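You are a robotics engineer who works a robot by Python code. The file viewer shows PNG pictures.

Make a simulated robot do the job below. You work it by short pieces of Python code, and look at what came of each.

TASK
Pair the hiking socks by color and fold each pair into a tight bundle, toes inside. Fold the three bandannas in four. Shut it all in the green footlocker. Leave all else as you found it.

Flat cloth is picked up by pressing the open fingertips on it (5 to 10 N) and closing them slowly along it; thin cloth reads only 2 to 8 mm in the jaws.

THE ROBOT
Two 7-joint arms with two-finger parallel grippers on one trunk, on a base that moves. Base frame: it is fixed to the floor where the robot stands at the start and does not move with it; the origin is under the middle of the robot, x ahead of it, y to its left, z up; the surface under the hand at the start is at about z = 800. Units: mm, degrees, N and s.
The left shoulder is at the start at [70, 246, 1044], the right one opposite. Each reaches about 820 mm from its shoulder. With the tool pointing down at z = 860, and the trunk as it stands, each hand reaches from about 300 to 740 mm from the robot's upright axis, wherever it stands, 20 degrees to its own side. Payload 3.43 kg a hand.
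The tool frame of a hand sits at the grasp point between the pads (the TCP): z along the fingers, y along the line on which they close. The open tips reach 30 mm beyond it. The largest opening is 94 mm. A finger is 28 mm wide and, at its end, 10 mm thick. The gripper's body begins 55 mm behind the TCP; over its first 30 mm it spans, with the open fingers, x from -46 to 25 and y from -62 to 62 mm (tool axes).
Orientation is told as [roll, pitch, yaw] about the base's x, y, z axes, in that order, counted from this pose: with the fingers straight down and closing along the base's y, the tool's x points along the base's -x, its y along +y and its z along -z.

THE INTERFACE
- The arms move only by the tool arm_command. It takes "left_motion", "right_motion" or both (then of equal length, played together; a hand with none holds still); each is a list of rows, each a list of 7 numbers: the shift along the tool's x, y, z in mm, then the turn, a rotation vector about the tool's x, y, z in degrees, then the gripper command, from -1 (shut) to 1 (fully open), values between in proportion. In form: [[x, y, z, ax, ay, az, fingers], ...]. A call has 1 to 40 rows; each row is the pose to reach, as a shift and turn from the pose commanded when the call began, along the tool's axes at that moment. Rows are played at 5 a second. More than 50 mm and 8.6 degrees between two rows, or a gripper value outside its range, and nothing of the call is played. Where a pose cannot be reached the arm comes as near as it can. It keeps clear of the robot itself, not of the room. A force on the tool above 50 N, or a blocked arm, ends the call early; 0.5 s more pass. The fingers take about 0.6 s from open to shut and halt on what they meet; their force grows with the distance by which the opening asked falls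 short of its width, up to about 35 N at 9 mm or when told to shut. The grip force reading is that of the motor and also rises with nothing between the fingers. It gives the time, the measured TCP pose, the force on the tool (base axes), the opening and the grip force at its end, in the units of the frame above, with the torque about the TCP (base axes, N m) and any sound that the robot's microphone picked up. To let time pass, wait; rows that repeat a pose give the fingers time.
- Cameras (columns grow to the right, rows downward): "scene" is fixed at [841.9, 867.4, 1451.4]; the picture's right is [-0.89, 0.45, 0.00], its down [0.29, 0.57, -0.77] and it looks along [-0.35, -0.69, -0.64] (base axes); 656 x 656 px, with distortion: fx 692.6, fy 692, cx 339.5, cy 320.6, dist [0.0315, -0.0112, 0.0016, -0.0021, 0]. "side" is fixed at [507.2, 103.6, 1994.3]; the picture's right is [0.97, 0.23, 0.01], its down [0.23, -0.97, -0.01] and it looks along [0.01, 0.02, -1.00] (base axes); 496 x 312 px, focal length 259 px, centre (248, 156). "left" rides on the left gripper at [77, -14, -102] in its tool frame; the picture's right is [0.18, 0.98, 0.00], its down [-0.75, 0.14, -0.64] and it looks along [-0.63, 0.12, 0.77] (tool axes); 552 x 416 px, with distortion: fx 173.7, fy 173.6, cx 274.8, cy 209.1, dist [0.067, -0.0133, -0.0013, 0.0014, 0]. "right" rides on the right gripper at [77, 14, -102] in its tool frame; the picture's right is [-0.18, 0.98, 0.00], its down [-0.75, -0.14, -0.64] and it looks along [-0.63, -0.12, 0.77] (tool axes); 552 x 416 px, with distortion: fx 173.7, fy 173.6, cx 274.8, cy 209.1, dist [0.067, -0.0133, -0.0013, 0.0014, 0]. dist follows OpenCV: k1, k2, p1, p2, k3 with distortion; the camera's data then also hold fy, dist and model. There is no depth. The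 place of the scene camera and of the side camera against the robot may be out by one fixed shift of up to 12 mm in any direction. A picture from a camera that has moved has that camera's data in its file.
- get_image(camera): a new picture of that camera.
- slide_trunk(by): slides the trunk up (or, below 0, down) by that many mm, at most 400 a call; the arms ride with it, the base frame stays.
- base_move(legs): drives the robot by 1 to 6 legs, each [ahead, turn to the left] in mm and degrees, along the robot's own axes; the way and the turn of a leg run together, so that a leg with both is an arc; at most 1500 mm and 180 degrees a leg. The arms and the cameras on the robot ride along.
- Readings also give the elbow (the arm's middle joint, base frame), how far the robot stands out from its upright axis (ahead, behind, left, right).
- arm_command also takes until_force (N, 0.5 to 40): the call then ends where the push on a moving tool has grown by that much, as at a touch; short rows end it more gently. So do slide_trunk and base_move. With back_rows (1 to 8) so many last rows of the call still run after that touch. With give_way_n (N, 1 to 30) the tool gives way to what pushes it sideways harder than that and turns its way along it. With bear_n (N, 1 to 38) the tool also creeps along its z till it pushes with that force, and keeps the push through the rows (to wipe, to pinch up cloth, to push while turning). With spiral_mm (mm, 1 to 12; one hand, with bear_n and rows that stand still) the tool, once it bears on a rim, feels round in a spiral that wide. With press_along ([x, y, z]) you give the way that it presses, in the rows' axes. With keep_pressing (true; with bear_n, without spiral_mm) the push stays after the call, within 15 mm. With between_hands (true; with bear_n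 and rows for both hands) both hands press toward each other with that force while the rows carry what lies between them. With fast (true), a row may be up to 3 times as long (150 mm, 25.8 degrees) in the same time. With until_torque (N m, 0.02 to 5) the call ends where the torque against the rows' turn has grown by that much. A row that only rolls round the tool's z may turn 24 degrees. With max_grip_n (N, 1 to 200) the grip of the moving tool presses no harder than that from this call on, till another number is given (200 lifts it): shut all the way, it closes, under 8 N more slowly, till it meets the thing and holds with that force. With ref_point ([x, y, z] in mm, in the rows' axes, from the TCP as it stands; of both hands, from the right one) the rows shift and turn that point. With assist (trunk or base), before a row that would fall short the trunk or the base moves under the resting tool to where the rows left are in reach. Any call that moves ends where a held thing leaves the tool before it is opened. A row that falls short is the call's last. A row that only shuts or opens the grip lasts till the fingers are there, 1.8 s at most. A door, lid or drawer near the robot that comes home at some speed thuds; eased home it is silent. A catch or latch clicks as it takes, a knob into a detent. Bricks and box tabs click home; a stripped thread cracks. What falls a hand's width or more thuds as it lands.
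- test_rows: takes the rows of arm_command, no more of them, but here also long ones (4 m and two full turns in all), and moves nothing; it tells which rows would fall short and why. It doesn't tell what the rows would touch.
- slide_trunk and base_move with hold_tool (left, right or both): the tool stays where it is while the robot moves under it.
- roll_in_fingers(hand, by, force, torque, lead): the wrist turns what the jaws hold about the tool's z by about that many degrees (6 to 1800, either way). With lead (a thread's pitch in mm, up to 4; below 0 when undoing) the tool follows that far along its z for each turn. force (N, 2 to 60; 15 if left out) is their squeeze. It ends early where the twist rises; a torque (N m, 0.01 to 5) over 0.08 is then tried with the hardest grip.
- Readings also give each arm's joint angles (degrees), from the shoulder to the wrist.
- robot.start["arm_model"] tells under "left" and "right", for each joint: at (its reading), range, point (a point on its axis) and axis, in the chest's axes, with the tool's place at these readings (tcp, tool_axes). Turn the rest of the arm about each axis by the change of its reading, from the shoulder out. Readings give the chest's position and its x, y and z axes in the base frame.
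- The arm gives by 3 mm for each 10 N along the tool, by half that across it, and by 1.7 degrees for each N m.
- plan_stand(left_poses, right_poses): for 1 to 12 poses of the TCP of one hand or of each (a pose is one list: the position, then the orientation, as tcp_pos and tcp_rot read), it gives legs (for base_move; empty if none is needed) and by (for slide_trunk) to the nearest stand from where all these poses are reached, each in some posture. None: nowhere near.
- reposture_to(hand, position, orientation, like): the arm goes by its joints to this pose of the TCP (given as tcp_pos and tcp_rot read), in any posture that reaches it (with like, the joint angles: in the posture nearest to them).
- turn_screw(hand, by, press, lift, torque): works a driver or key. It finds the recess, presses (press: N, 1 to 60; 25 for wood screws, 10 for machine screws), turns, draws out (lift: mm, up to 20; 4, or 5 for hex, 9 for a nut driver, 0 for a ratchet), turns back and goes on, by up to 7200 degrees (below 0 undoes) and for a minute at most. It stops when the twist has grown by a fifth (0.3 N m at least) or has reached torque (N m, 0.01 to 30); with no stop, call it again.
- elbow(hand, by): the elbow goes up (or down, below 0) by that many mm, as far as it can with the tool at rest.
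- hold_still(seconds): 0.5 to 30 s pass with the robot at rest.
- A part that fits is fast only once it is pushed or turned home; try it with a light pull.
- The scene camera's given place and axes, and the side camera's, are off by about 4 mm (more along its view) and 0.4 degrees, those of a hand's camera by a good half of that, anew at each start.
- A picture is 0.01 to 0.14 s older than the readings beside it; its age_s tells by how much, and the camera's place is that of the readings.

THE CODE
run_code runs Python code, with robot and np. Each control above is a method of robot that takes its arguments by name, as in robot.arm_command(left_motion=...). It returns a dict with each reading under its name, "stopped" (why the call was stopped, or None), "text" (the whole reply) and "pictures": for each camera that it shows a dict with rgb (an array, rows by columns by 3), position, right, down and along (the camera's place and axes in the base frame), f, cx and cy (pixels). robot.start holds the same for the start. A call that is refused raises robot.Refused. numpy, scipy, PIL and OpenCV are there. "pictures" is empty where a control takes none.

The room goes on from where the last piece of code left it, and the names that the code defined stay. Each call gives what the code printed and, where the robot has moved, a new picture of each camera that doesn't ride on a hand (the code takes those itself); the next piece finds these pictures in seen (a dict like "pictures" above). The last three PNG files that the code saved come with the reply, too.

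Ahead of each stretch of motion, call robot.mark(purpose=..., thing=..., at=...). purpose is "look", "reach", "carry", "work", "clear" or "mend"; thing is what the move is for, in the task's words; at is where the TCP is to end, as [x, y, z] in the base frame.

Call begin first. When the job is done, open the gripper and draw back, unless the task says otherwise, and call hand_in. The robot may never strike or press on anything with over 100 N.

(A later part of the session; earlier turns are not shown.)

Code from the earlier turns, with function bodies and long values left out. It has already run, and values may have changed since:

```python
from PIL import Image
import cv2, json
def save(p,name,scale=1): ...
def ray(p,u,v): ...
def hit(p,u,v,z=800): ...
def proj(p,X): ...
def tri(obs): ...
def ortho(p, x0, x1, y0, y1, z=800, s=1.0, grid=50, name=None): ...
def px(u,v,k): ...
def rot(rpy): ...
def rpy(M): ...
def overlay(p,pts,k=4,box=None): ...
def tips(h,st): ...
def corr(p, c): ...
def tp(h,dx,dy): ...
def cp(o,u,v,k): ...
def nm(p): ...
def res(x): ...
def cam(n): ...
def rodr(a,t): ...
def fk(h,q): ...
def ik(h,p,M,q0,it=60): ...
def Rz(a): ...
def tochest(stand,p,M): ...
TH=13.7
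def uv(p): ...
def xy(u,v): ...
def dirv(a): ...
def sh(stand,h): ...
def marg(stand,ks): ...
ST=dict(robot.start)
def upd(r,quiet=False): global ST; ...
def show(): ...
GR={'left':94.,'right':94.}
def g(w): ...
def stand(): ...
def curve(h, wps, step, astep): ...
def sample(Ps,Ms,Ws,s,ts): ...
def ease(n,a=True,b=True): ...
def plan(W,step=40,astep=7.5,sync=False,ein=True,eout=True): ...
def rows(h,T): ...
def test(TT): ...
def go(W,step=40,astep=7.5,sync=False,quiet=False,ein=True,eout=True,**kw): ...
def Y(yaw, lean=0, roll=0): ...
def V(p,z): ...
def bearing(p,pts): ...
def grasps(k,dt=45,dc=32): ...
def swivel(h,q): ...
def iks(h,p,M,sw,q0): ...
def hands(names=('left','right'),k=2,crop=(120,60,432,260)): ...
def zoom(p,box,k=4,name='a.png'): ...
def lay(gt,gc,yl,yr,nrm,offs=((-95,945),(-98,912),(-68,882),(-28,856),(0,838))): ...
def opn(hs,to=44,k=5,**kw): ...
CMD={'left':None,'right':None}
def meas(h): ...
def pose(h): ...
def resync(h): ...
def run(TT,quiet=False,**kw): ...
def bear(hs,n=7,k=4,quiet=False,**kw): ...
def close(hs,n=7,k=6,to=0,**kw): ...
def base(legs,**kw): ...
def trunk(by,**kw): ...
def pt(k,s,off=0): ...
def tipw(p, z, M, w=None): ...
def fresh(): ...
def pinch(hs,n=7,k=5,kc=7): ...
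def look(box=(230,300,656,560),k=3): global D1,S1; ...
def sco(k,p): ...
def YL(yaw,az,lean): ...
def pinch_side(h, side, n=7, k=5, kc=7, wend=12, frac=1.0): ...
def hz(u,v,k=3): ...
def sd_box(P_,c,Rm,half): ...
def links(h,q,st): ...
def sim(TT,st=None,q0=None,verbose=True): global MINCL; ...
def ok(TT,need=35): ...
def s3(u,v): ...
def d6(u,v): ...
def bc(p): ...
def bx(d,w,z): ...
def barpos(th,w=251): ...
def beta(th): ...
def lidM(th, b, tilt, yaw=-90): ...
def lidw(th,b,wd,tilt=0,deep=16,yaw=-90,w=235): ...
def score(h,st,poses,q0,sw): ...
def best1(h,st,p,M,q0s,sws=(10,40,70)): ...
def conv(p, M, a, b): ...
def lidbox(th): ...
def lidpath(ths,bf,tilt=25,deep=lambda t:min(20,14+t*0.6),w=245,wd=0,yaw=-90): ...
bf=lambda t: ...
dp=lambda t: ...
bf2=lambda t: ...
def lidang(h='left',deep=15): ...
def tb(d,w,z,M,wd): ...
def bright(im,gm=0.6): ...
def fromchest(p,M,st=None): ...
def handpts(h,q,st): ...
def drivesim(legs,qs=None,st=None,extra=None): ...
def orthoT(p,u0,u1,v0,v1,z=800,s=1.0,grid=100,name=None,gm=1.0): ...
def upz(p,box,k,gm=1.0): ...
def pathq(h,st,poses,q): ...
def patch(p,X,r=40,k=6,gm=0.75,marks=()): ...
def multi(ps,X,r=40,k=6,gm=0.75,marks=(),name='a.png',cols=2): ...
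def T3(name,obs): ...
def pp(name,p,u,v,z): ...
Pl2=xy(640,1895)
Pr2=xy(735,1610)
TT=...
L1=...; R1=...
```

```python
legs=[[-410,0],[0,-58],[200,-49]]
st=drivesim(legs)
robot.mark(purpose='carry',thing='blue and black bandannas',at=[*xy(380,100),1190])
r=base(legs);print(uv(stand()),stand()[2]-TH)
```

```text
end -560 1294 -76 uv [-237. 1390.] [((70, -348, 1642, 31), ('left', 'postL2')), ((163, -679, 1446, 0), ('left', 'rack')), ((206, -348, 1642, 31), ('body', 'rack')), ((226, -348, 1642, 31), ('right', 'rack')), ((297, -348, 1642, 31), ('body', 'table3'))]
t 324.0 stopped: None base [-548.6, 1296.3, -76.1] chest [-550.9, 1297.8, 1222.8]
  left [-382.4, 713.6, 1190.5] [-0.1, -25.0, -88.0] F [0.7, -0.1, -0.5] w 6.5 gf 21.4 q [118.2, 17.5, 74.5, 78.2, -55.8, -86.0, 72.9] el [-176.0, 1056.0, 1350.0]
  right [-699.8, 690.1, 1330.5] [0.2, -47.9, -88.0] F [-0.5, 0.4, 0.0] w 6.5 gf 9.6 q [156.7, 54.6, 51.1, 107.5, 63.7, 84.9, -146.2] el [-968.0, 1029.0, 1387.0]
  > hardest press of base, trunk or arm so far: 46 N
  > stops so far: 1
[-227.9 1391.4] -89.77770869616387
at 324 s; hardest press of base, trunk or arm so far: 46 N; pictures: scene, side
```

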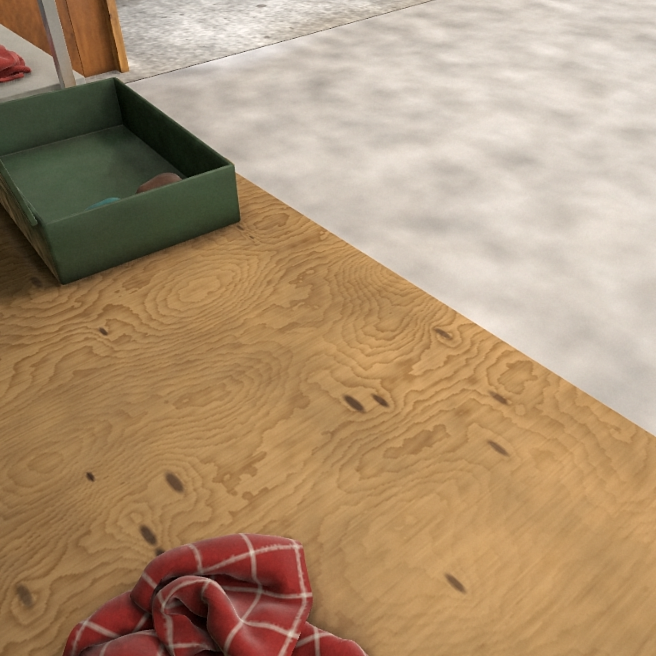

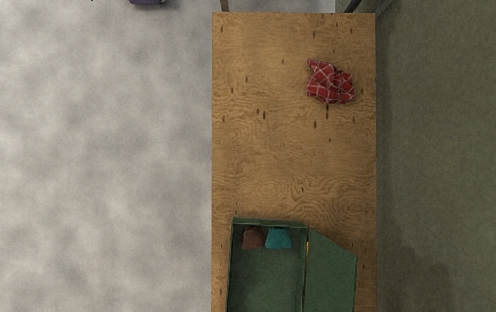

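```python
legs=[[1270,-2],[94,92]]
st=drivesim(legs)
r=base(legs);print(uv(stand()),stand()[2]-TH)
S1=cam('scene');D1=cam('side')
zoom(S1,(260,0,656,420),3,'z.png');zoom(D1,(100,60,340,260),4,'a.png');
```

```text
end -196 15 14 uv [-186.   61.] [((261, -467, 952, -77), ('left', 'postL')), ((279, -229, 17, -20), ('left', 'locker')), ((354, -223, 15, -14), ('left', 'table')), ((366, -545, 1273, -76), ('left', 'rack')), ((372, -387, 606, -77), ('body', 'postL'))]
t 335.9 stopped: None base [-176.1, -24.3, 14.0] chest [-174.9, -26.4, 1222.8]
  left [409.4, 142.6, 1190.4] [-0.1, -24.8, 1.9] F [0.1, 1.2, -0.6] w 6.5 gf 20.7 q [118.2, 17.4, 74.4, 78.0, -55.5, -85.9, 72.6] el [66.0, 349.0, 1351.0]
  right [433.1, -174.3, 1329.7] [0.2, -47.8, 2.0] F [-0.1, -0.4, -0.4] w 6.1 gf 8.3 q [156.7, 54.4, 51.0, 107.4, 63.8, 85.0, -146.1] el [95.0, -442.0, 1387.0]
  > hardest press of base, trunk or arm so far: 46 N
  > stops so far: 1
[-176.2   15.8] 0.29872349931731
at 336 s; hardest press of base, trunk or arm so far: 46 N; pictures: scene, side, z.png, a.png
```

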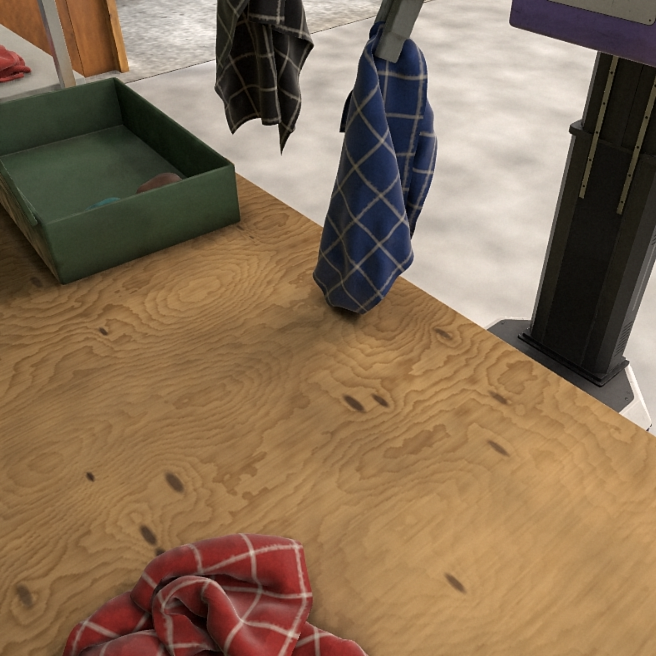

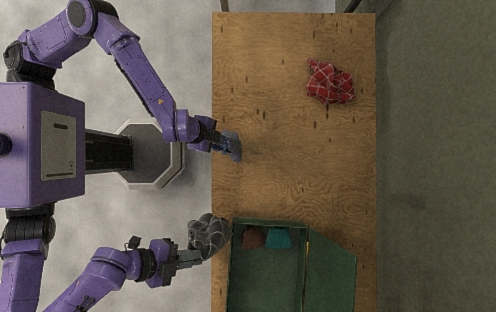

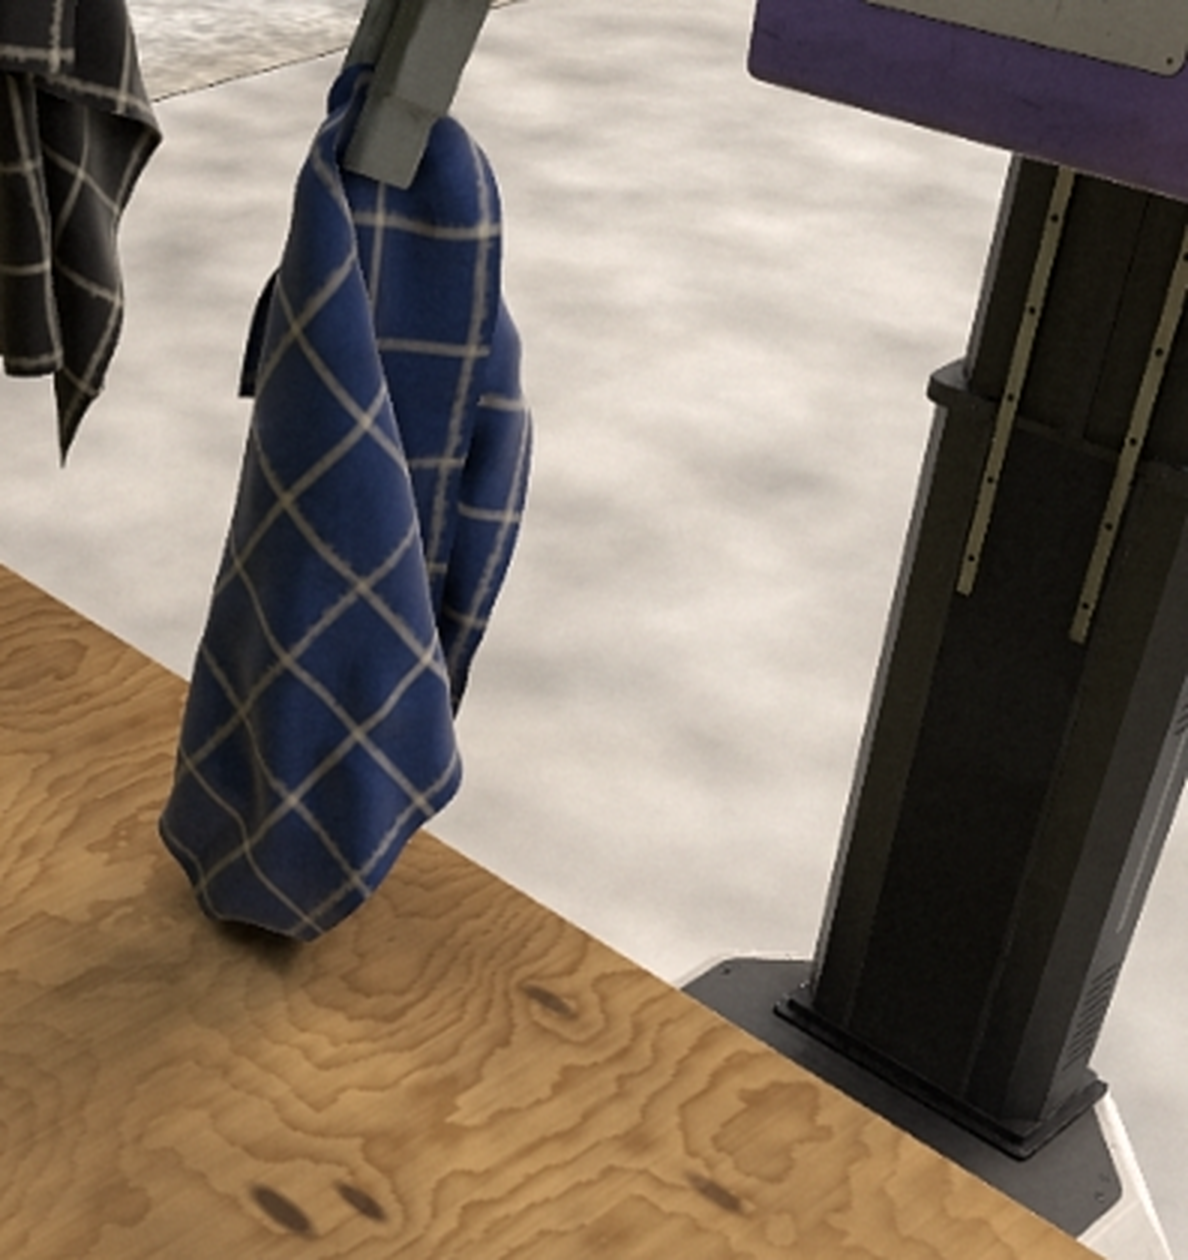

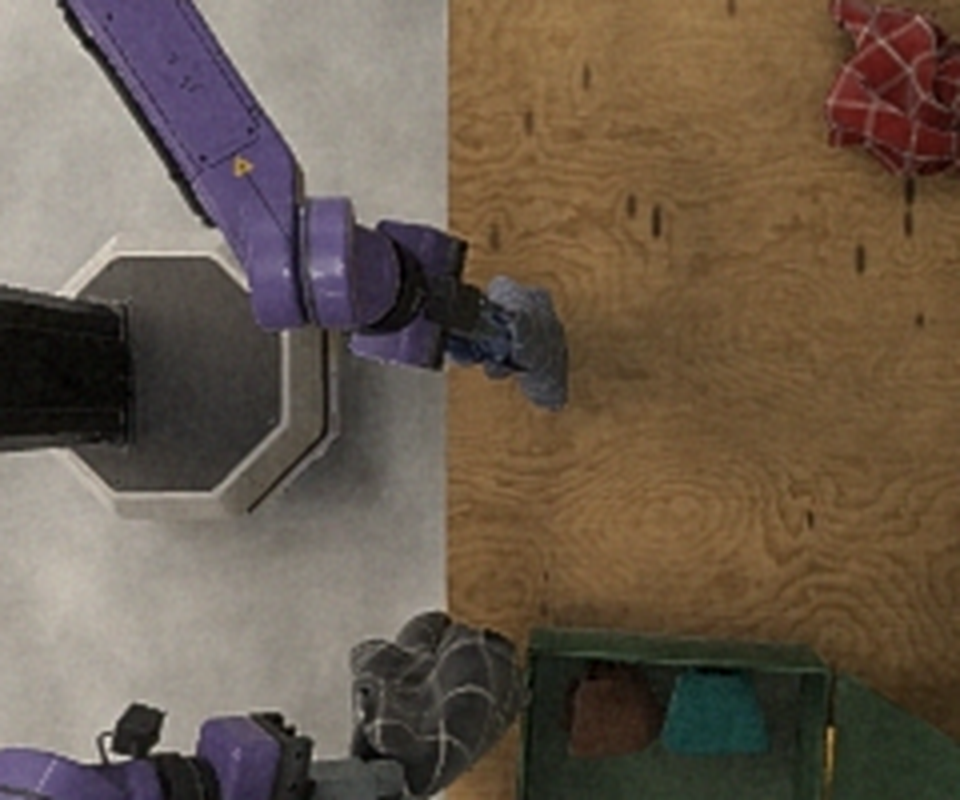

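```python
def U(u,v,z): return V(xy(u,v),z)
def uvz(X): return np.r_[uv(X),X[2]].round(0)
# height of the black tail: on the plumb line under the right hand
p,M=meas('right');tip=p+30*M[:,2]
d=ray(S1,281,153);t=((tip-S1['position'])[:2]@d[:2])/(d[:2]@d[:2]);print('black tail',uvz(S1['position']+t*d),'tips',uvz(tip))
TT=plan({'left':[(U(370,260,1170),Y(TH,-22),0),(U(300,450,1060),Y(TH+5,-20),0)],'right':[(U(320,-70,1370),Y(TH+5,-55),0)]})
q=sim(TT);test(TT)
st=drivesim([[200,0]],qs=q)
T2={'left':(np.array([U(u,450,z) for u,z in zip(np.linspace(500,760,8),np.linspace(1060,865,8))]),np.array([Y(TH+5,l) for l in np.linspace(-20,-42,8)]),np.zeros(8))}
sim(T2,st=st,q0=q)
```

```text
black tail [ 382. -263.  909.] tips [ 401. -276. 1310.]
left n 14 maxerr 0.3 qend [123.  91.  59. 115. -73. -90.  56.] qmin [119.  20.  59.  81. -73. -94.  56.] qmax [127.  91.  74. 115. -55. -86.  77.] clear postL 227 elbow end [-211.  517. 1222.]
right n 14 maxerr 0.4 qend [ 155.   37.   67.  112.   70.   80. -132.] qmin [ 155.   37.   52.  108.   64.   80. -146.] qmax [ 157.   54.   67.  113.   70.   85. -132.] clear locker 487 elbow end [ 102. -367. 1443.]
TEST every row is in reach
end 19 22 14 uv [24. 17.] [((145, -29, 10, 14), ('left', 'postL')), ((212, 19, 22, 14), ('left', 'rack')), ((223, -126, -14, 14), ('left', 'table')), ((314, -5, 16, 14), ('left', 'table3')), ((337, 19, 22, 14), ('body', 'table'))]
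left n 8 maxerr 0.3 qend [ 77.  36.  65.  39. -74. -23.  19.] qmin [ 77.  36.  52.  39. -91. -90.  19.] qmax [123.  91.  65. 115. -73. -23.  56.] clear table 109 elbow end [ 227.  479. 1155.]
at 339 s; hardest press of base, trunk or arm so far: 46 N; pictures: scene, side
```

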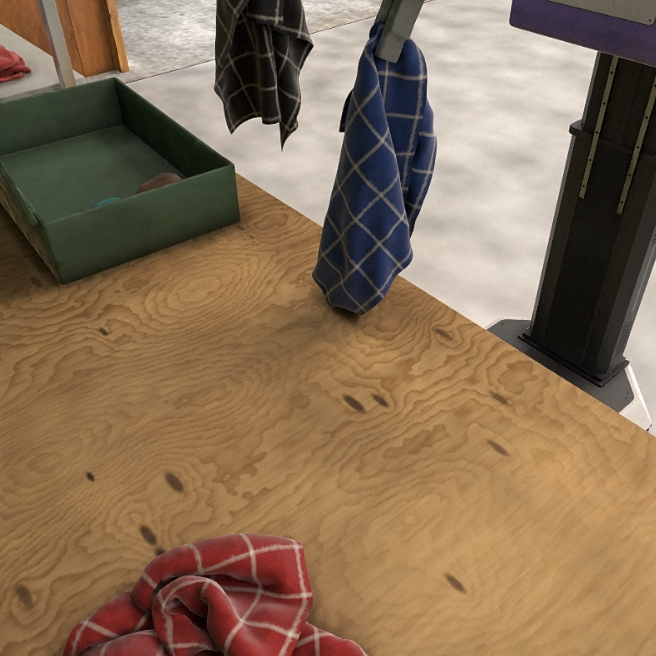

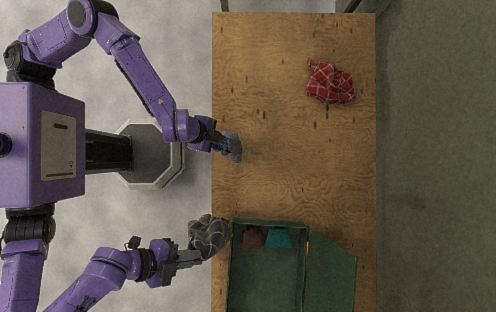

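```python
TT=plan({'left':[(U(370,260,1170),Y(TH,-22),0),(U(300,450,1060),Y(TH+5,-20),0)],'right':[(U(320,-70,1400),Y(TH+5,-58),0)]})
if ok(TT):
    robot.mark(purpose='carry',thing='blue bandanna',at=list(U(755,450,865)))
    run(TT,quiet=True)
    base([[205,0]]);print(uv(stand()),stand()[2]-TH)
    TT=plan({'left':[(U(640,450,960),Y(TH+5,-28),0),(U(755,450,865),Y(TH+5,-36),0)]},step=35)
    if ok(TT):
        run(TT)
        look((230,200,656,656),2)
```

```text
left n 14 maxerr 0.3 qend [123.  91.  59. 115. -73. -90.  56.] qmin [119.  20.  59.  81. -73. -94.  56.] qmax [127.  91.  74. 115. -55. -86.  77.] clear postL 227 elbow end [-211.  517. 1222.]
right n 14 maxerr 0.5 qend [ 156.   36.   68.  109.   69.   81. -134.] qmin [ 156.   36.   52.  108.   64.   81. -146.] qmax [ 157.   54.   68.  111.   69.   85. -134.] clear locker 488 elbow end [  95. -366. 1448.]
TEST every row is in reach
t 348.2 stopped: None base [18.3, 20.2, 14.6] chest [19.0, 23.6, 1222.9]
  left [374.6, 561.3, 1060.1] [-0.2, -20.3, 19.1] F [-0.1, 0.7, -0.5] w 6.5 gf 21.4 q [126.5, 90.8, 56.2, 114.8, -72.8, -89.3, 56.1] el [-21.0, 567.0, 1222.0]
  right [521.0, 62.3, 1400.6] [0.1, -58.0, 19.2] F [-0.5, 0.3, -0.1] w 6.1 gf 8.9 q [154.2, 36.7, 70.6, 109.4, 67.4, 82.6, -134.9] el [300.0, -314.0, 1443.0]
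  > hardest press of base, trunk or arm so far: 46 N
  > stops so far: 1
[24.  18.4] 0.7948111359604173
left n 11 maxerr 0.4 qend [ 77.  32.  66.  33. -64. -33.  14.] qmin [ 77.  32.  51.  33. -82. -85.  14.] qmax [125.  88.  66. 113. -64. -33.  55.] clear table 117 elbow end [ 234.  470. 1154.]
TEST every row is in reach
t 350.9 stopped: None base [18.3, 20.2, 14.6] chest [20.2, 23.8, 1221.9]
  left [627.2, 616.5, 864.0] [0.3, -35.7, 18.7] F [-0.3, 0.9, -0.4] w 6.5 gf 20.5 q [77.6, 32.4, 65.2, 33.7, -64.4, -33.1, 14.4] el [235.0, 470.0, 1154.0]
  right [522.5, 62.5, 1400.0] [0.1, -57.9, 19.2] F [-0.4, 0.6, 0.2] w 6.1 gf 8.8 q [154.3, 36.7, 70.6, 109.2, 67.5, 82.7, -135.0] el [300.0, -314.0, 1442.0]
  > left joints allow a turn about the tool's z of: [190.0, -190.0]
  > hardest press of base, trunk or arm so far: 46 N
  > stops so far: 1
at 351 s; hardest press of base, trunk or arm so far: 46 N; pictures: scene, side, z.png
```

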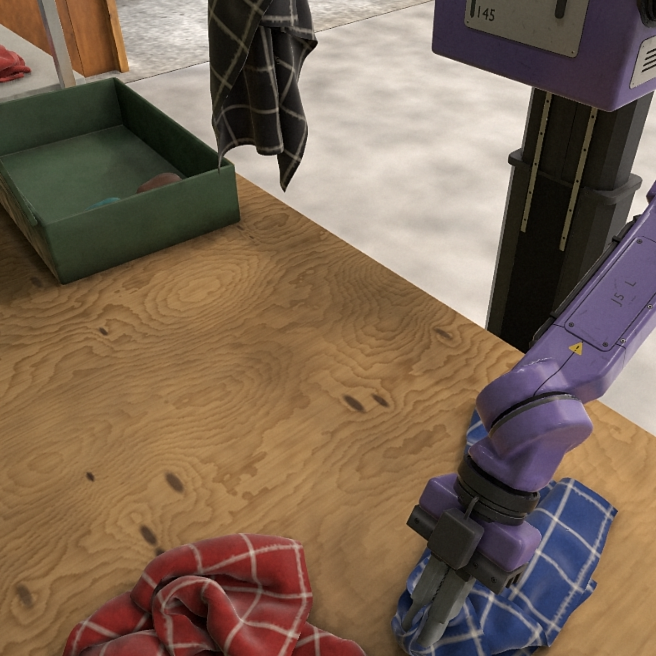

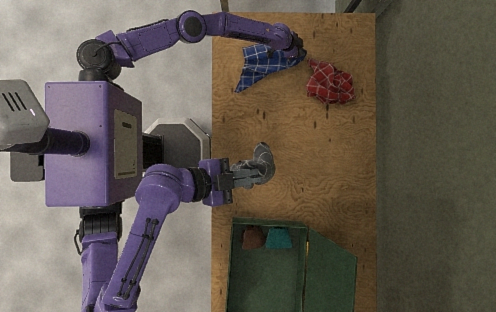

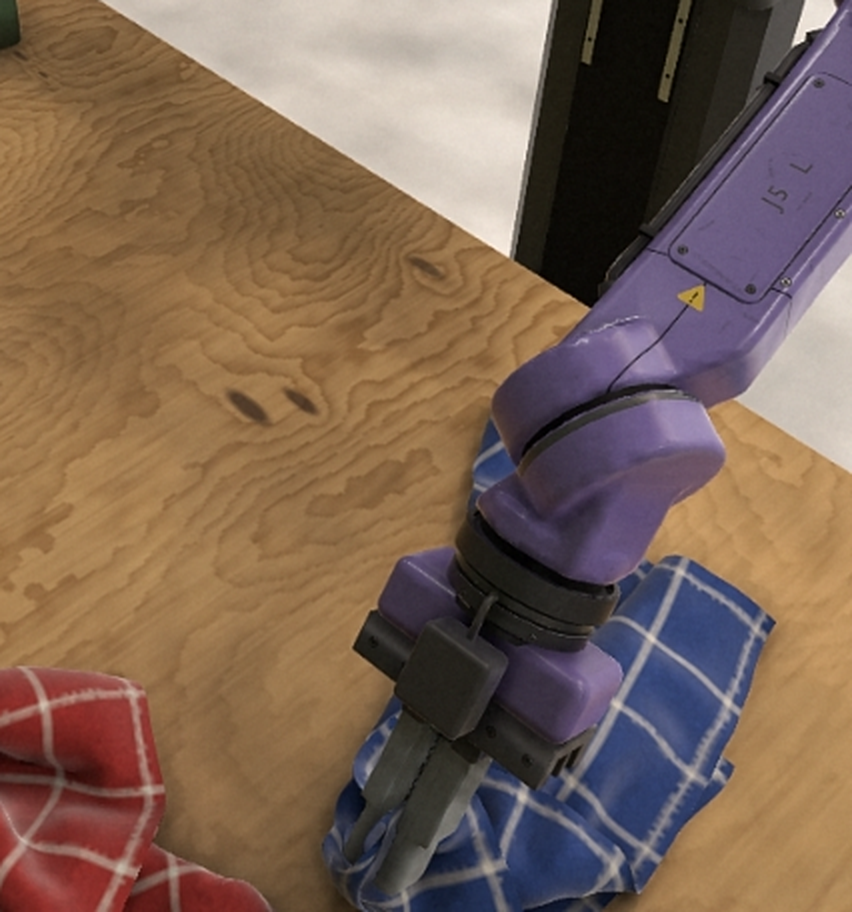

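```python
robot.mark(purpose='clear',thing='blue bandanna',at=list(U(700,440,960)))
t0=ST['time_s']
p,M=pose('left')
TT=plan({'left':[(p-8*M[:,2],M,36),(p-60*M[:,2]+[0,0,30],M,55),(U(560,340,1000),Y(TH-30,-55),60),(U(440,130,1000),Y(TH-62,-80),60)]})
if ok(TT):
    robot.mark(purpose='reach',thing='black bandanna',at=list(U(440,130,1000)))
    run(TT)
    L1=cam('left');S1=cam('scene');D1=cam('side')
    Image.fromarray(cv2.resize(bright(L1['rgb'],0.6),None,fx=2,fy=2,interpolation=cv2.INTER_CUBIC)).save('a.png')
    Image.fromarray(bright(zoom(S1,(170,0,380,230),4,None),0.6)).save('z.png')
```

```text
left n 20 maxerr 0.5 qend [  47.   76.   98.  129.   34.  -12. -149.] qmin [  47.   33.   44.   35. -100.  -35. -149.] qmax [114.  88.  98. 130.  34.  -6.  42.] clear table 118 elbow end [  28.  564. 1159.]
TEST every row is in reach
t 355.9 stopped: None base [18.3, 20.2, 14.6] chest [20.1, 23.8, 1221.8]
  left [397.2, 231.3, 999.8] [-0.9, -80.1, -47.1] F [2.9, 1.6, 0.8] w 60.8 gf 0.1 q [41.6, 76.2, 103.1, 129.4, 29.4, -11.7, -146.0] el [25.0, 563.0, 1154.1]
  right [522.4, 62.6, 1400.0] [0.1, -57.9, 19.2] F [-0.3, 0.6, -0.4] w 6.1 gf 8.7 q [154.3, 36.7, 70.6, 109.2, 67.5, 82.7, -135.0] el [300.0, -314.0, 1442.0]
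  > left joints allow a turn about the tool's z of: [100.0, -350.0]
  > hardest press of base, trunk or arm so far: 46 N
  > stops so far: 1
at 356 s; hardest press of base, trunk or arm so far: 46 N; pictures: scene, side, a.png, z.png
```

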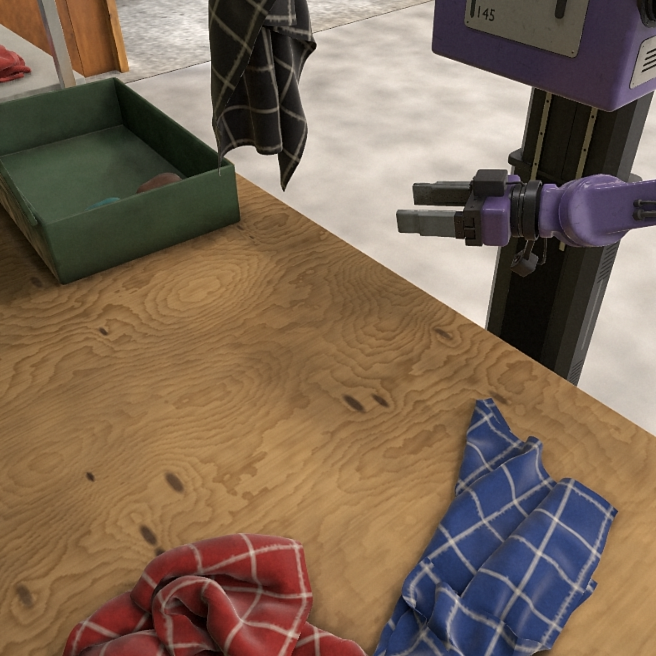

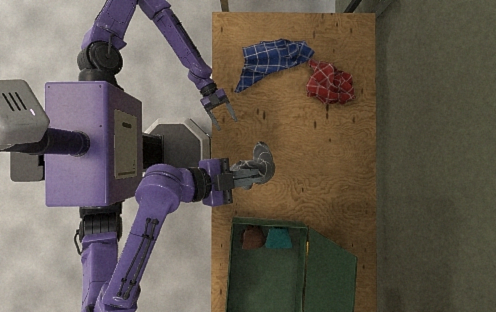

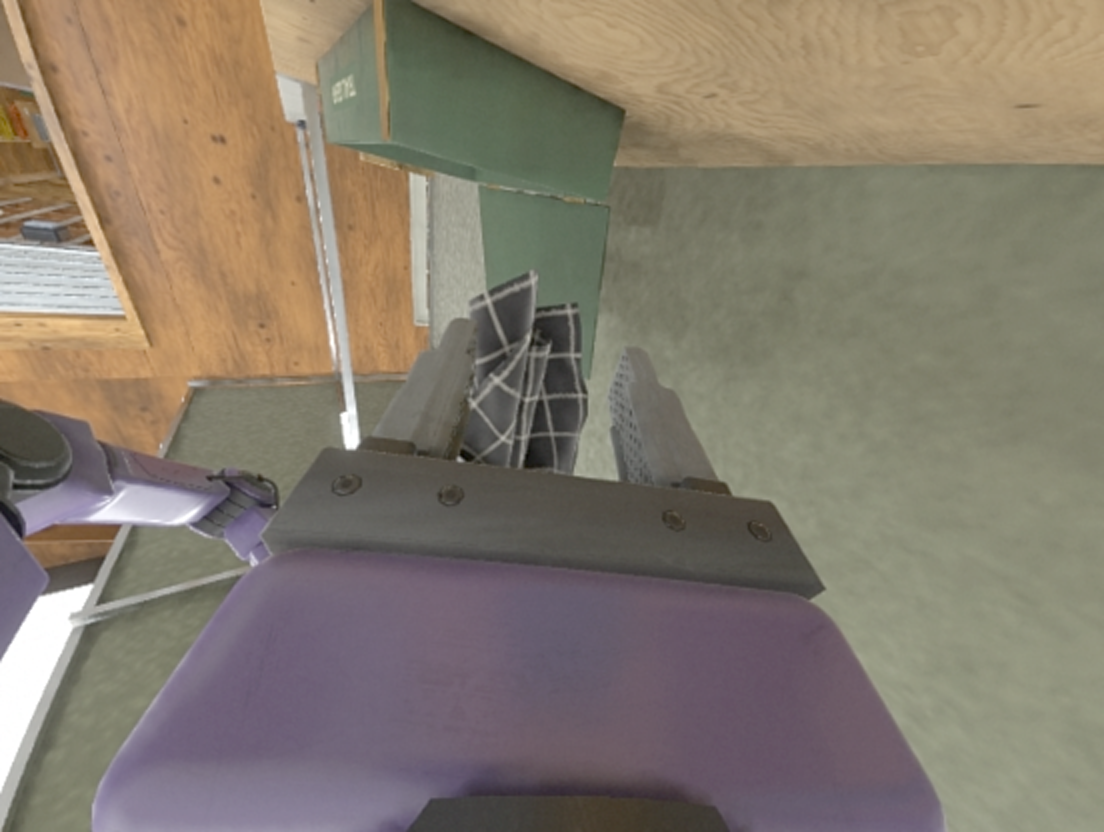

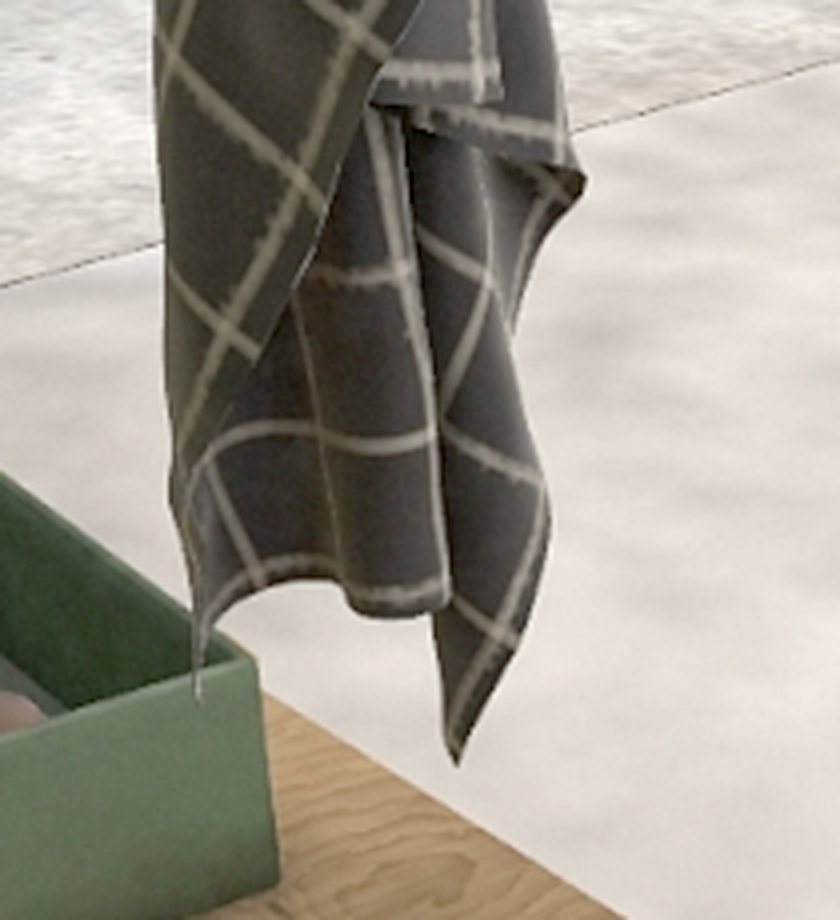

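```python
X1=T3('tip1',[(S1,284,191),(L1,267,135.5)]);X2=T3('tip2',[(S1,219,176),(L1,288.5,152)])
ims=[patch(S1,X1+[0,0,45],r=50,k=7,gm=0.55),patch(L1,X1+[0,0,45],r=35,k=10,gm=0.55)]
Image.fromarray(np.hstack(ims)).save('a.png')
```

```text
tip1 uv [529. -54.] z 979.3 [1.8, 1.8]
tip2 uv [606. -90.] z 1012.8 [0.6, 0.6]
at 356 s; hardest press of base, trunk or arm so far: 46 N; pictures: a.png
```

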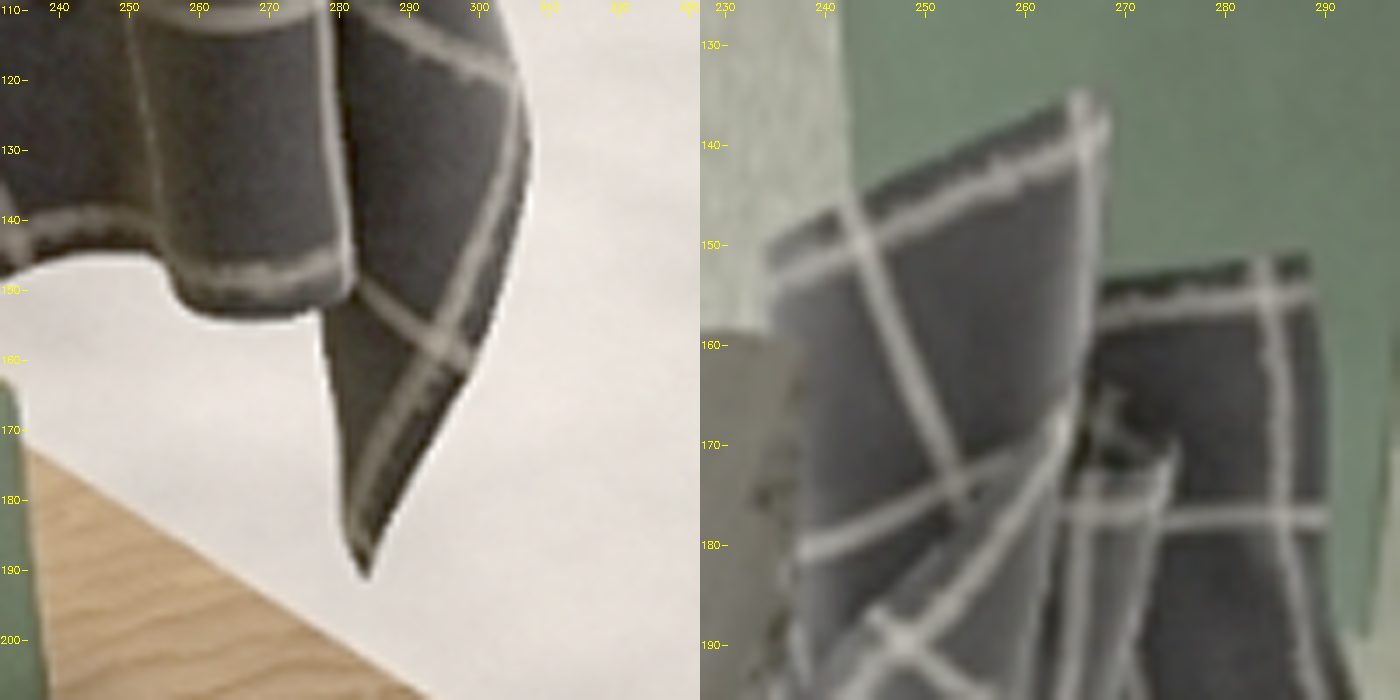

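```python
def onray(p,u,v,X,dist):
    d=ray(p,u,v);d/=np.linalg.norm(d);o=p['position'];b=d@(X-o);c=b*b-((X-o)@(X-o)-dist**2)
    return [o+d*(b+s*np.sqrt(max(c,0))) for s in(-1,1)]
C=T3('corner cross',[(S1,282,185),(L1,266,140)]);B=T3('B',[(S1,295,157),(L1,264,168)]);B2=T3('B2',[(S1,305,120),(L1,248,190)])
print(np.linalg.norm(B-C),np.linalg.norm(B2-B))
for A in onray(L1,243.5,149.5,C,52): print('A',uvz(A),'angle',np.degrees(np.arccos((A-C)@(B-C)/52/np.linalg.norm(B-C))),proj(S1,A))
for A in onray(L1,252,174,B,52): print('AB',uvz(A),np.linalg.norm(A-C),proj(S1,A))
```

```text
corner cross uv [530. -57.] z 987.2 [1.5, 1.5]
B uv [521. -36.] z 1031.0 [0.5, 0.5]
B2 uv [498. -41.] z 1073.8 [0.0, 0.0]
48.97080763066906 48.775608658426776
A [ 483.  -40. 1003.] angle 56.49527185149987 (array(316.3), array(166.9))
A [ 504.  -92. 1015.] angle 73.6235607295219 (array(280.4), array(150.3))
AB [ 483.   -1. 1028.] 82.96209107905877 (array(334.7), array(160.2))
AB [ 521.  -81. 1058.] 75.63425058724671 (array(273.), array(126.5))
at 356 s; hardest press of base, trunk or arm so far: 46 N; pictures: none, as the robot has not moved
```

```python
Mg=Y(TH-97,-102);Pg=U(526,-48,997)
TT=plan({'left':[(Pg-85*Mg[:,2],Mg,56),(Pg,Mg,56)]},step=35)
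q=sim(TT);test(TT)
sv=dict(CMD);CMD['left']=(Pg,Mg)
for Mh,Ph in ((Y(TH-90,-50),U(520,30,1400)),(Y(TH-70,-60),U(520,30,1400)),(Y(TH-90,-80),U(520,30,1390))):
    T2=plan({'left':[(U(525,60,1150),Y(TH-90,-85),0),(Ph,Mh,0)]})
    q2=sim(T2,q0=q)
    CMD['left']=(Ph,Mh)
    T3_=plan({'left':[(U(400,200,1150),Y(TH-90,-10),0)]});sim(T3_,q0=q2)
    CMD['left']=(Pg,Mg)
CMD.update(sv)
```

```text
left n 13 maxerr 0.4 qend [  60.   24.   90.   71.   26.  -66. -107.] qmin [  50.   24.   89.   69.   22.  -78. -137.] qmax [  60.   74.   95.  125.   29.  -18. -102.] clear table 80 elbow end [ 236.  426. 1084.]
TEST every row is in reach
left n 13 maxerr 0.1 qend [138.  28.  71.  75.   8. -83. -23.] qmin [  62.   28.   71.   75.    1.  -83. -107.] qmax [138.  53.  89. 105.  25. -46. -23.] clear table 115 elbow end [ 180.  436. 1413.]
left n 10 maxerr 0.3 qend [153.  55.  45. 128. -27. -86. -11.] qmin [139.  30.  45.  79. -27. -86. -23.] qmax [153.  55.  70. 128.   7. -83. -11.] clear postL 212 elbow end [  68.  523. 1376.]
left n 13 maxerr 0.1 qend [149.  36.  61.  94.  -4. -50. -19.] qmin [  62.   28.   61.   76.   -5.  -63. -106.] qmax [149.  54.  89. 107.  25. -40. -19.] clear table 116 elbow end [ 126.  460. 1428.]
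left n 10 maxerr 0.3 qend [160.  51.  37. 128. -24. -81. -17.] qmin [149.  38.  37.  96. -24. -81. -19.] qmax [160.  51.  60. 128.  -4. -53. -17.] clear postL 229 elbow end [  61.  508. 1399.]
left n 13 maxerr 0.3 qend [122.  43.  81.  93.  11. -54. -48.] qmin [  62.   28.   80.   76.   10.  -62. -106.] qmax [122.  53.  89. 104.  25. -47. -48.] clear table 117 elbow end [ 174.  500. 1341.]
left n 12 maxerr 0.4 qend [151.  56.  47. 128. -28. -88. -10.] qmin [124.  45.  47.  94. -28. -88. -46.] qmax [151.  56.  79. 128.  10. -55. -10.] clear postL 184 elbow end [  70.  527. 1370.]
at 359 s; hardest press of base, trunk or arm so far: 46 N; pictures: scene, side
```

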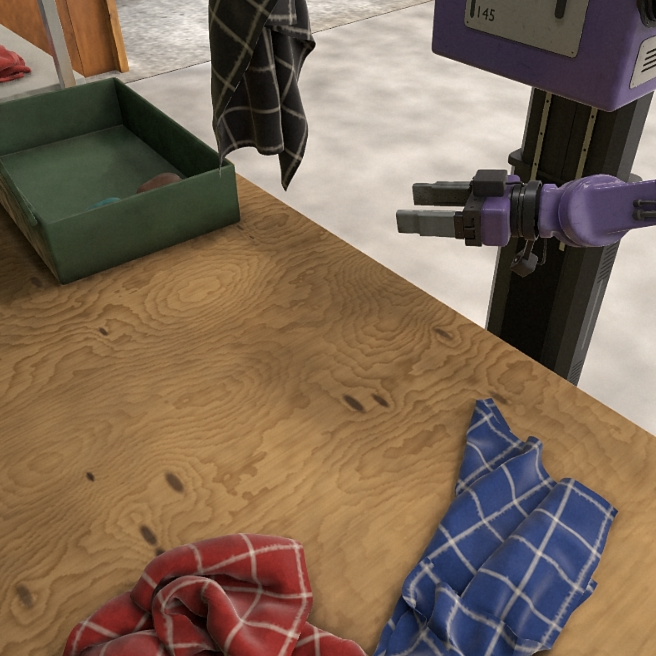

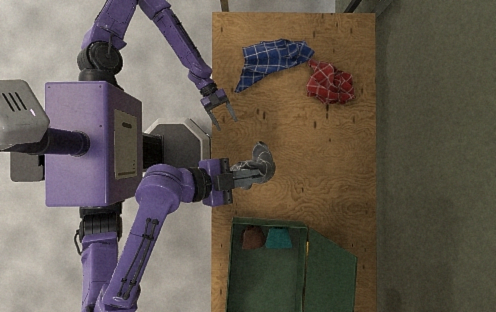

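```python
robot.mark(purpose='reach',thing='corner of the black bandanna',at=list(Pg))
run(TT)
L1=cam('left');S1=cam('scene')
ims=[patch(S1,Pg,r=70,k=5,gm=0.55),patch(L1,Pg+20*Mg[:,2],r=70,k=5,gm=0.55)]
Image.fromarray(np.hstack(ims)).save('a.png')
```

```text
t 362.6 stopped: None base [18.3, 20.2, 14.6] chest [20.2, 23.8, 1221.8]
  left [523.7, 78.0, 996.5] [179.9, -78.0, 96.9] F [3.2, 1.1, 1.5] w 58.0 gf 0.1 q [60.2, 23.6, 89.5, 70.5, 26.4, -65.6, -107.0] el [237.0, 426.0, 1084.0]
  right [522.5, 62.5, 1400.0] [0.1, -57.9, 19.2] F [-0.4, 0.8, -0.3] w 6.1 gf 9.2 q [154.3, 36.7, 70.6, 109.2, 67.5, 82.7, -135.0] el [300.0, -314.0, 1442.0]
  > left joints allow a turn about the tool's z of: [100.0, -290.0]
  > hardest press of base, trunk or arm so far: 46 N
  > stops so far: 1
at 363 s; hardest press of base, trunk or arm so far: 46 N; pictures: scene, side, a.png
```

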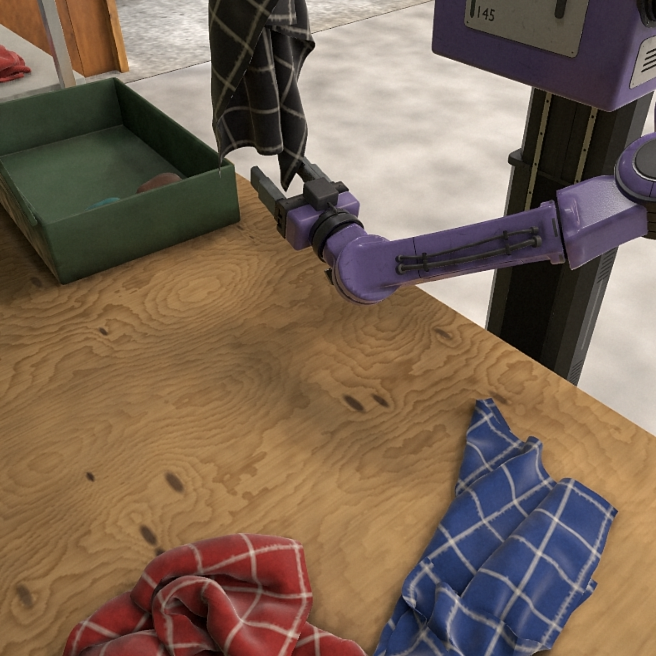

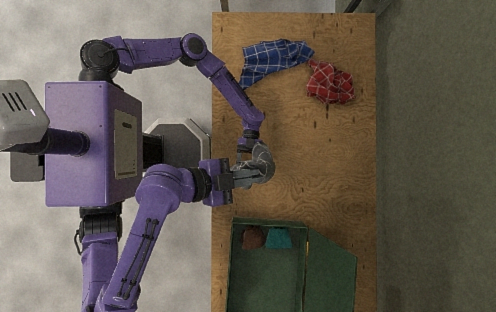

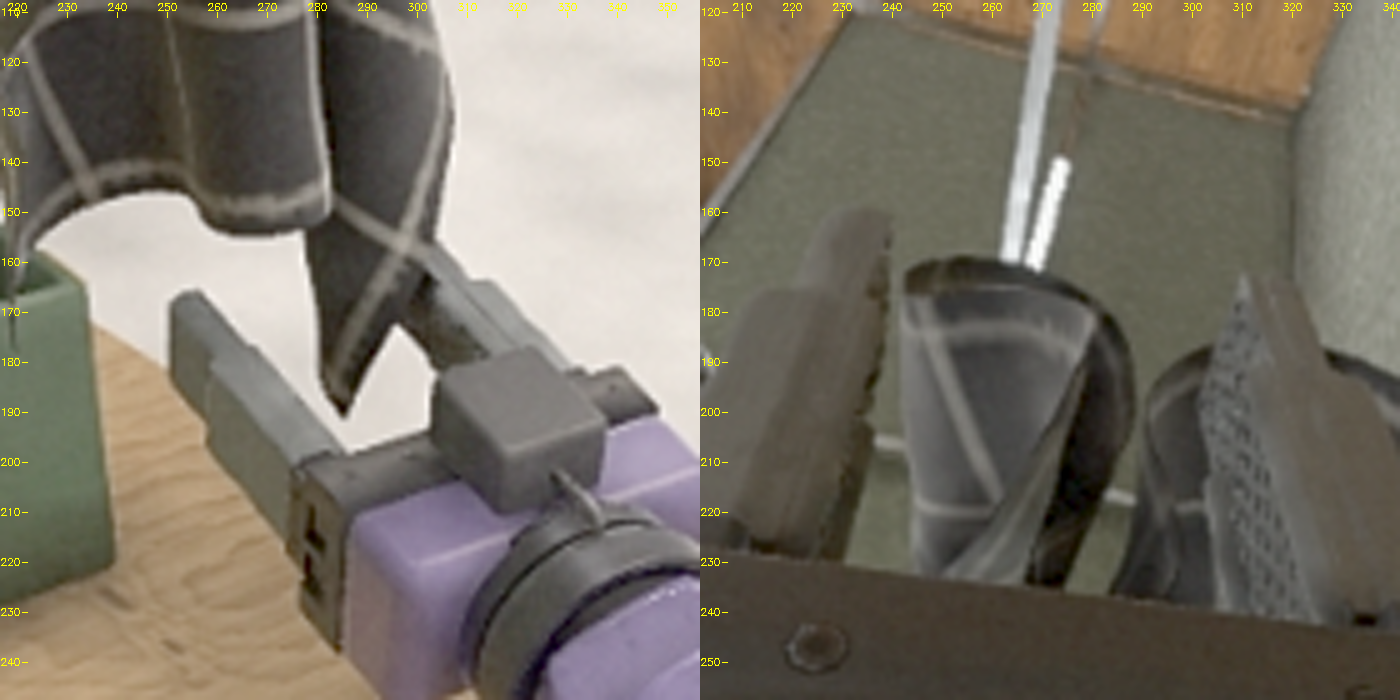

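```python
def shut(hs):
    r=upd(robot.arm_command(**{h+'_motion':[[0,0,0,0,0,0,-1]] for h in hs}),True)
    for h in hs: GR[h]=0
    print('t',ST['time_s'],[(h,ST[h+'_grip_width'],ST[h+'_gripper_force']) for h in hs],ST['stopped'])
fresh();print(ST['time_s'])
shut(['left'])
L1=cam('left');S1=cam('scene')
ims=[patch(S1,Pg,r=70,k=5,gm=0.55),patch(L1,Pg+20*Mg[:,2],r=70,k=5,gm=0.55)]
Image.fromarray(np.hstack(ims)).save('a.png')
```

```text
362.6
t 366.7 [('left', 6.1, 34.3)] None
at 367 s; hardest press of base, trunk or arm so far: 46 N; pictures: scene, side, a.png
```

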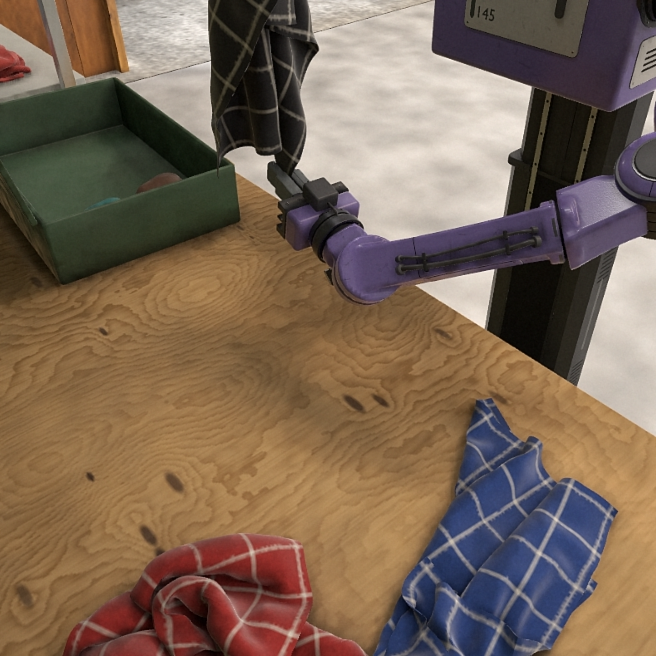

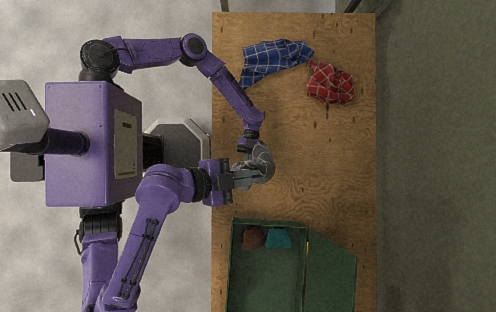

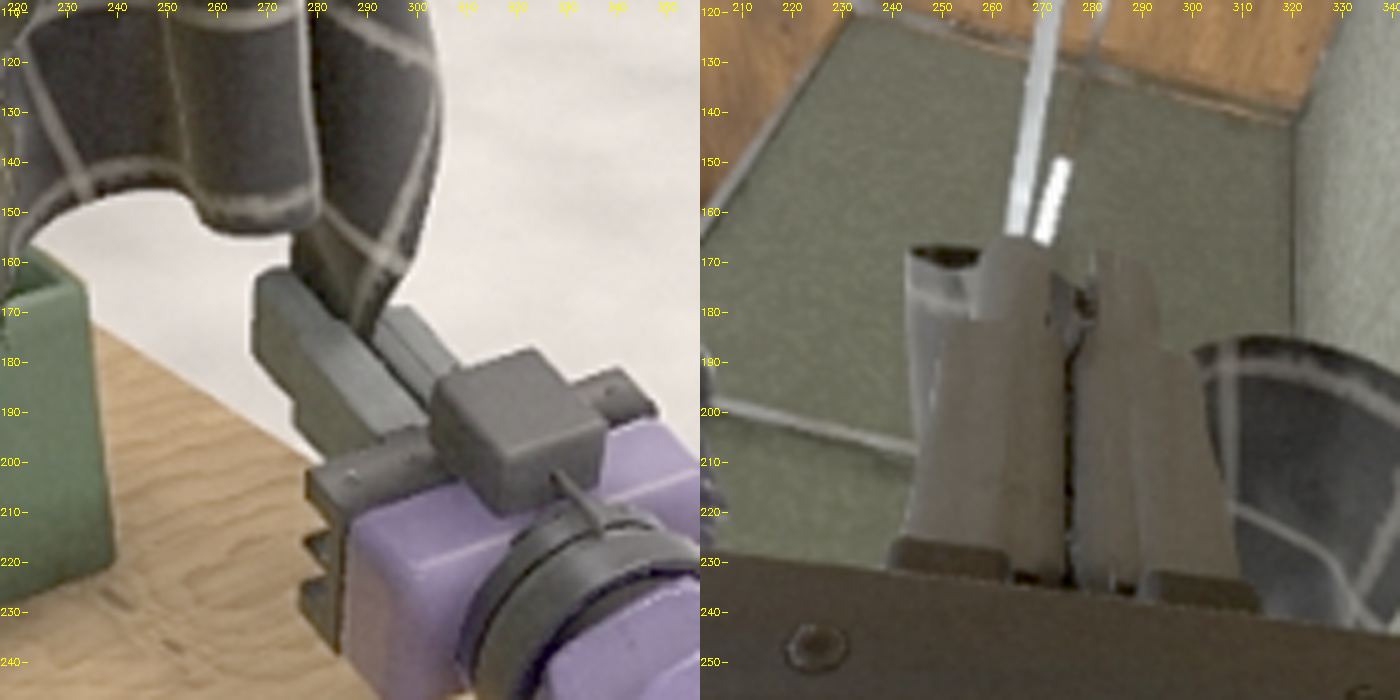

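```python
TT=plan({'left':[(U(525,60,1150),Y(TH-90,-80),0),(U(520,85,1395),Y(TH-85,-45),0)],'right':[(U(505,-175,1330),Y(TH-10,-35),0),(U(485,-225,1205),Y(TH-35,-10),0)]},sync=True)
q=sim(TT);test(TT)
sv=dict(CMD);CMD['right']=(U(485,-225,1205),Y(TH-35,-10));g0=GR['right']
p,M=CMD['right']
T2=plan({'right':[(p-10*M[:,2],M,45),(U(450,-260,1200),Y(TH-60,15),60),(U(440,-170,1060),Y(TH-110,72),60)]})
sim(T2,q0=q)
CMD.update(sv)
```

```text
left n 13 maxerr 0.1 qend [143.  34.  66.  79.   7. -87. -19.] qmin [  62.   28.   66.   75.   -1.  -87. -106.] qmax [143.  53.  89. 105.  25. -46. -19.] clear table 116 elbow end [ 150.  456. 1417.]
right n 13 maxerr 0.5 qend [ 149.   53.   52.  112.   80.  107. -130.] qmin [ 149.   38.   52.  109.   69.   85. -145.] qmax [ 158.   53.   70.  112.   80.  108. -130.] clear lid 357 elbow end [ 317. -377. 1378.]
TEST every row is in reach
right n 21 maxerr 0.5 qend [132.  98.  30. 130. 136.  38. -90.] qmin [ 132.   52.   30.  108.   80.   38. -131.] qmax [150.  99.  52. 130. 136. 117. -84.] clear locker 152 elbow end [ 219. -478. 1185.]
at 370 s; hardest press of base, trunk or arm so far: 46 N; pictures: scene, side
```

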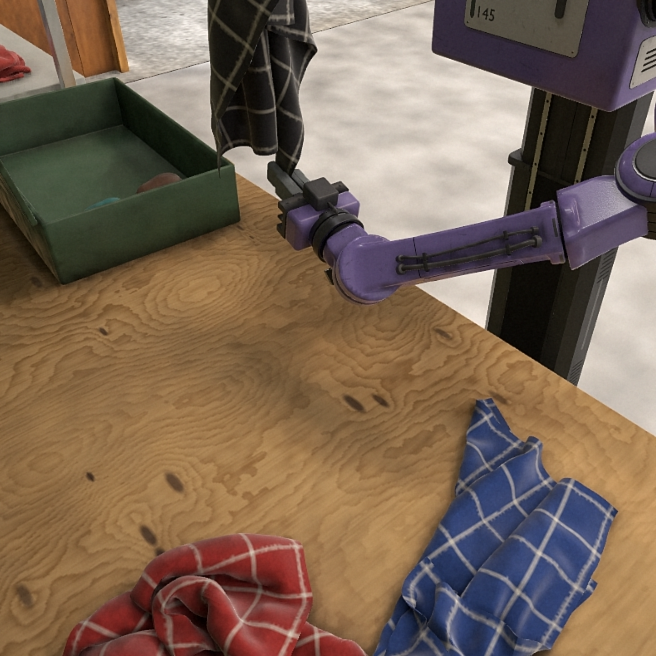

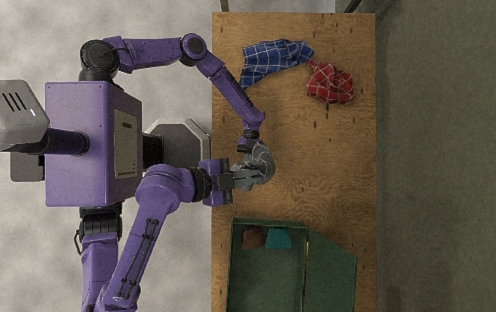

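```python
robot.mark(purpose='work',thing='black bandanna (shake out)',at=list(U(520,85,1395)))
r=run(TT)
L1=cam('left');R1=cam('right');S1=cam('scene')
Image.fromarray(np.hstack([bright(L1['rgb'],0.6),bright(R1['rgb'],0.6)])).save('a.png')
Image.fromarray(bright(zoom(S1,(130,0,430,260),3,None),0.6)).save('z.png')
```

```text
t 373.3 stopped: None base [18.3, 20.2, 14.6] chest [20.2, 23.8, 1223.4]
  left [485.6, 205.9, 1394.9] [0.1, -45.0, -71.4] F [1.3, 1.1, 0.3] w 6.1 gf 35.5 q [142.4, 34.2, 66.1, 79.3, 6.0, -86.9, -19.0] el [151.0, 457.0, 1418.0]
  right [524.1, -103.5, 1204.9] [0.1, -10.1, -21.4] F [0.2, -0.1, 0.2] w 6.1 gf 9.1 q [145.9, 53.9, 54.6, 112.8, 77.1, 109.2, -130.3] el [321.0, -380.0, 1371.0]
  > left joints allow a turn about the tool's z of: [200.0, -220.0]
  > right joints allow a turn about the tool's z of: [310.0, -40.0]
  > hardest press of base, trunk or arm so far: 46 N
  > stops so far: 1
at 374 s; hardest press of base, trunk or arm so far: 46 N; pictures: scene, side, a.png, z.png
```

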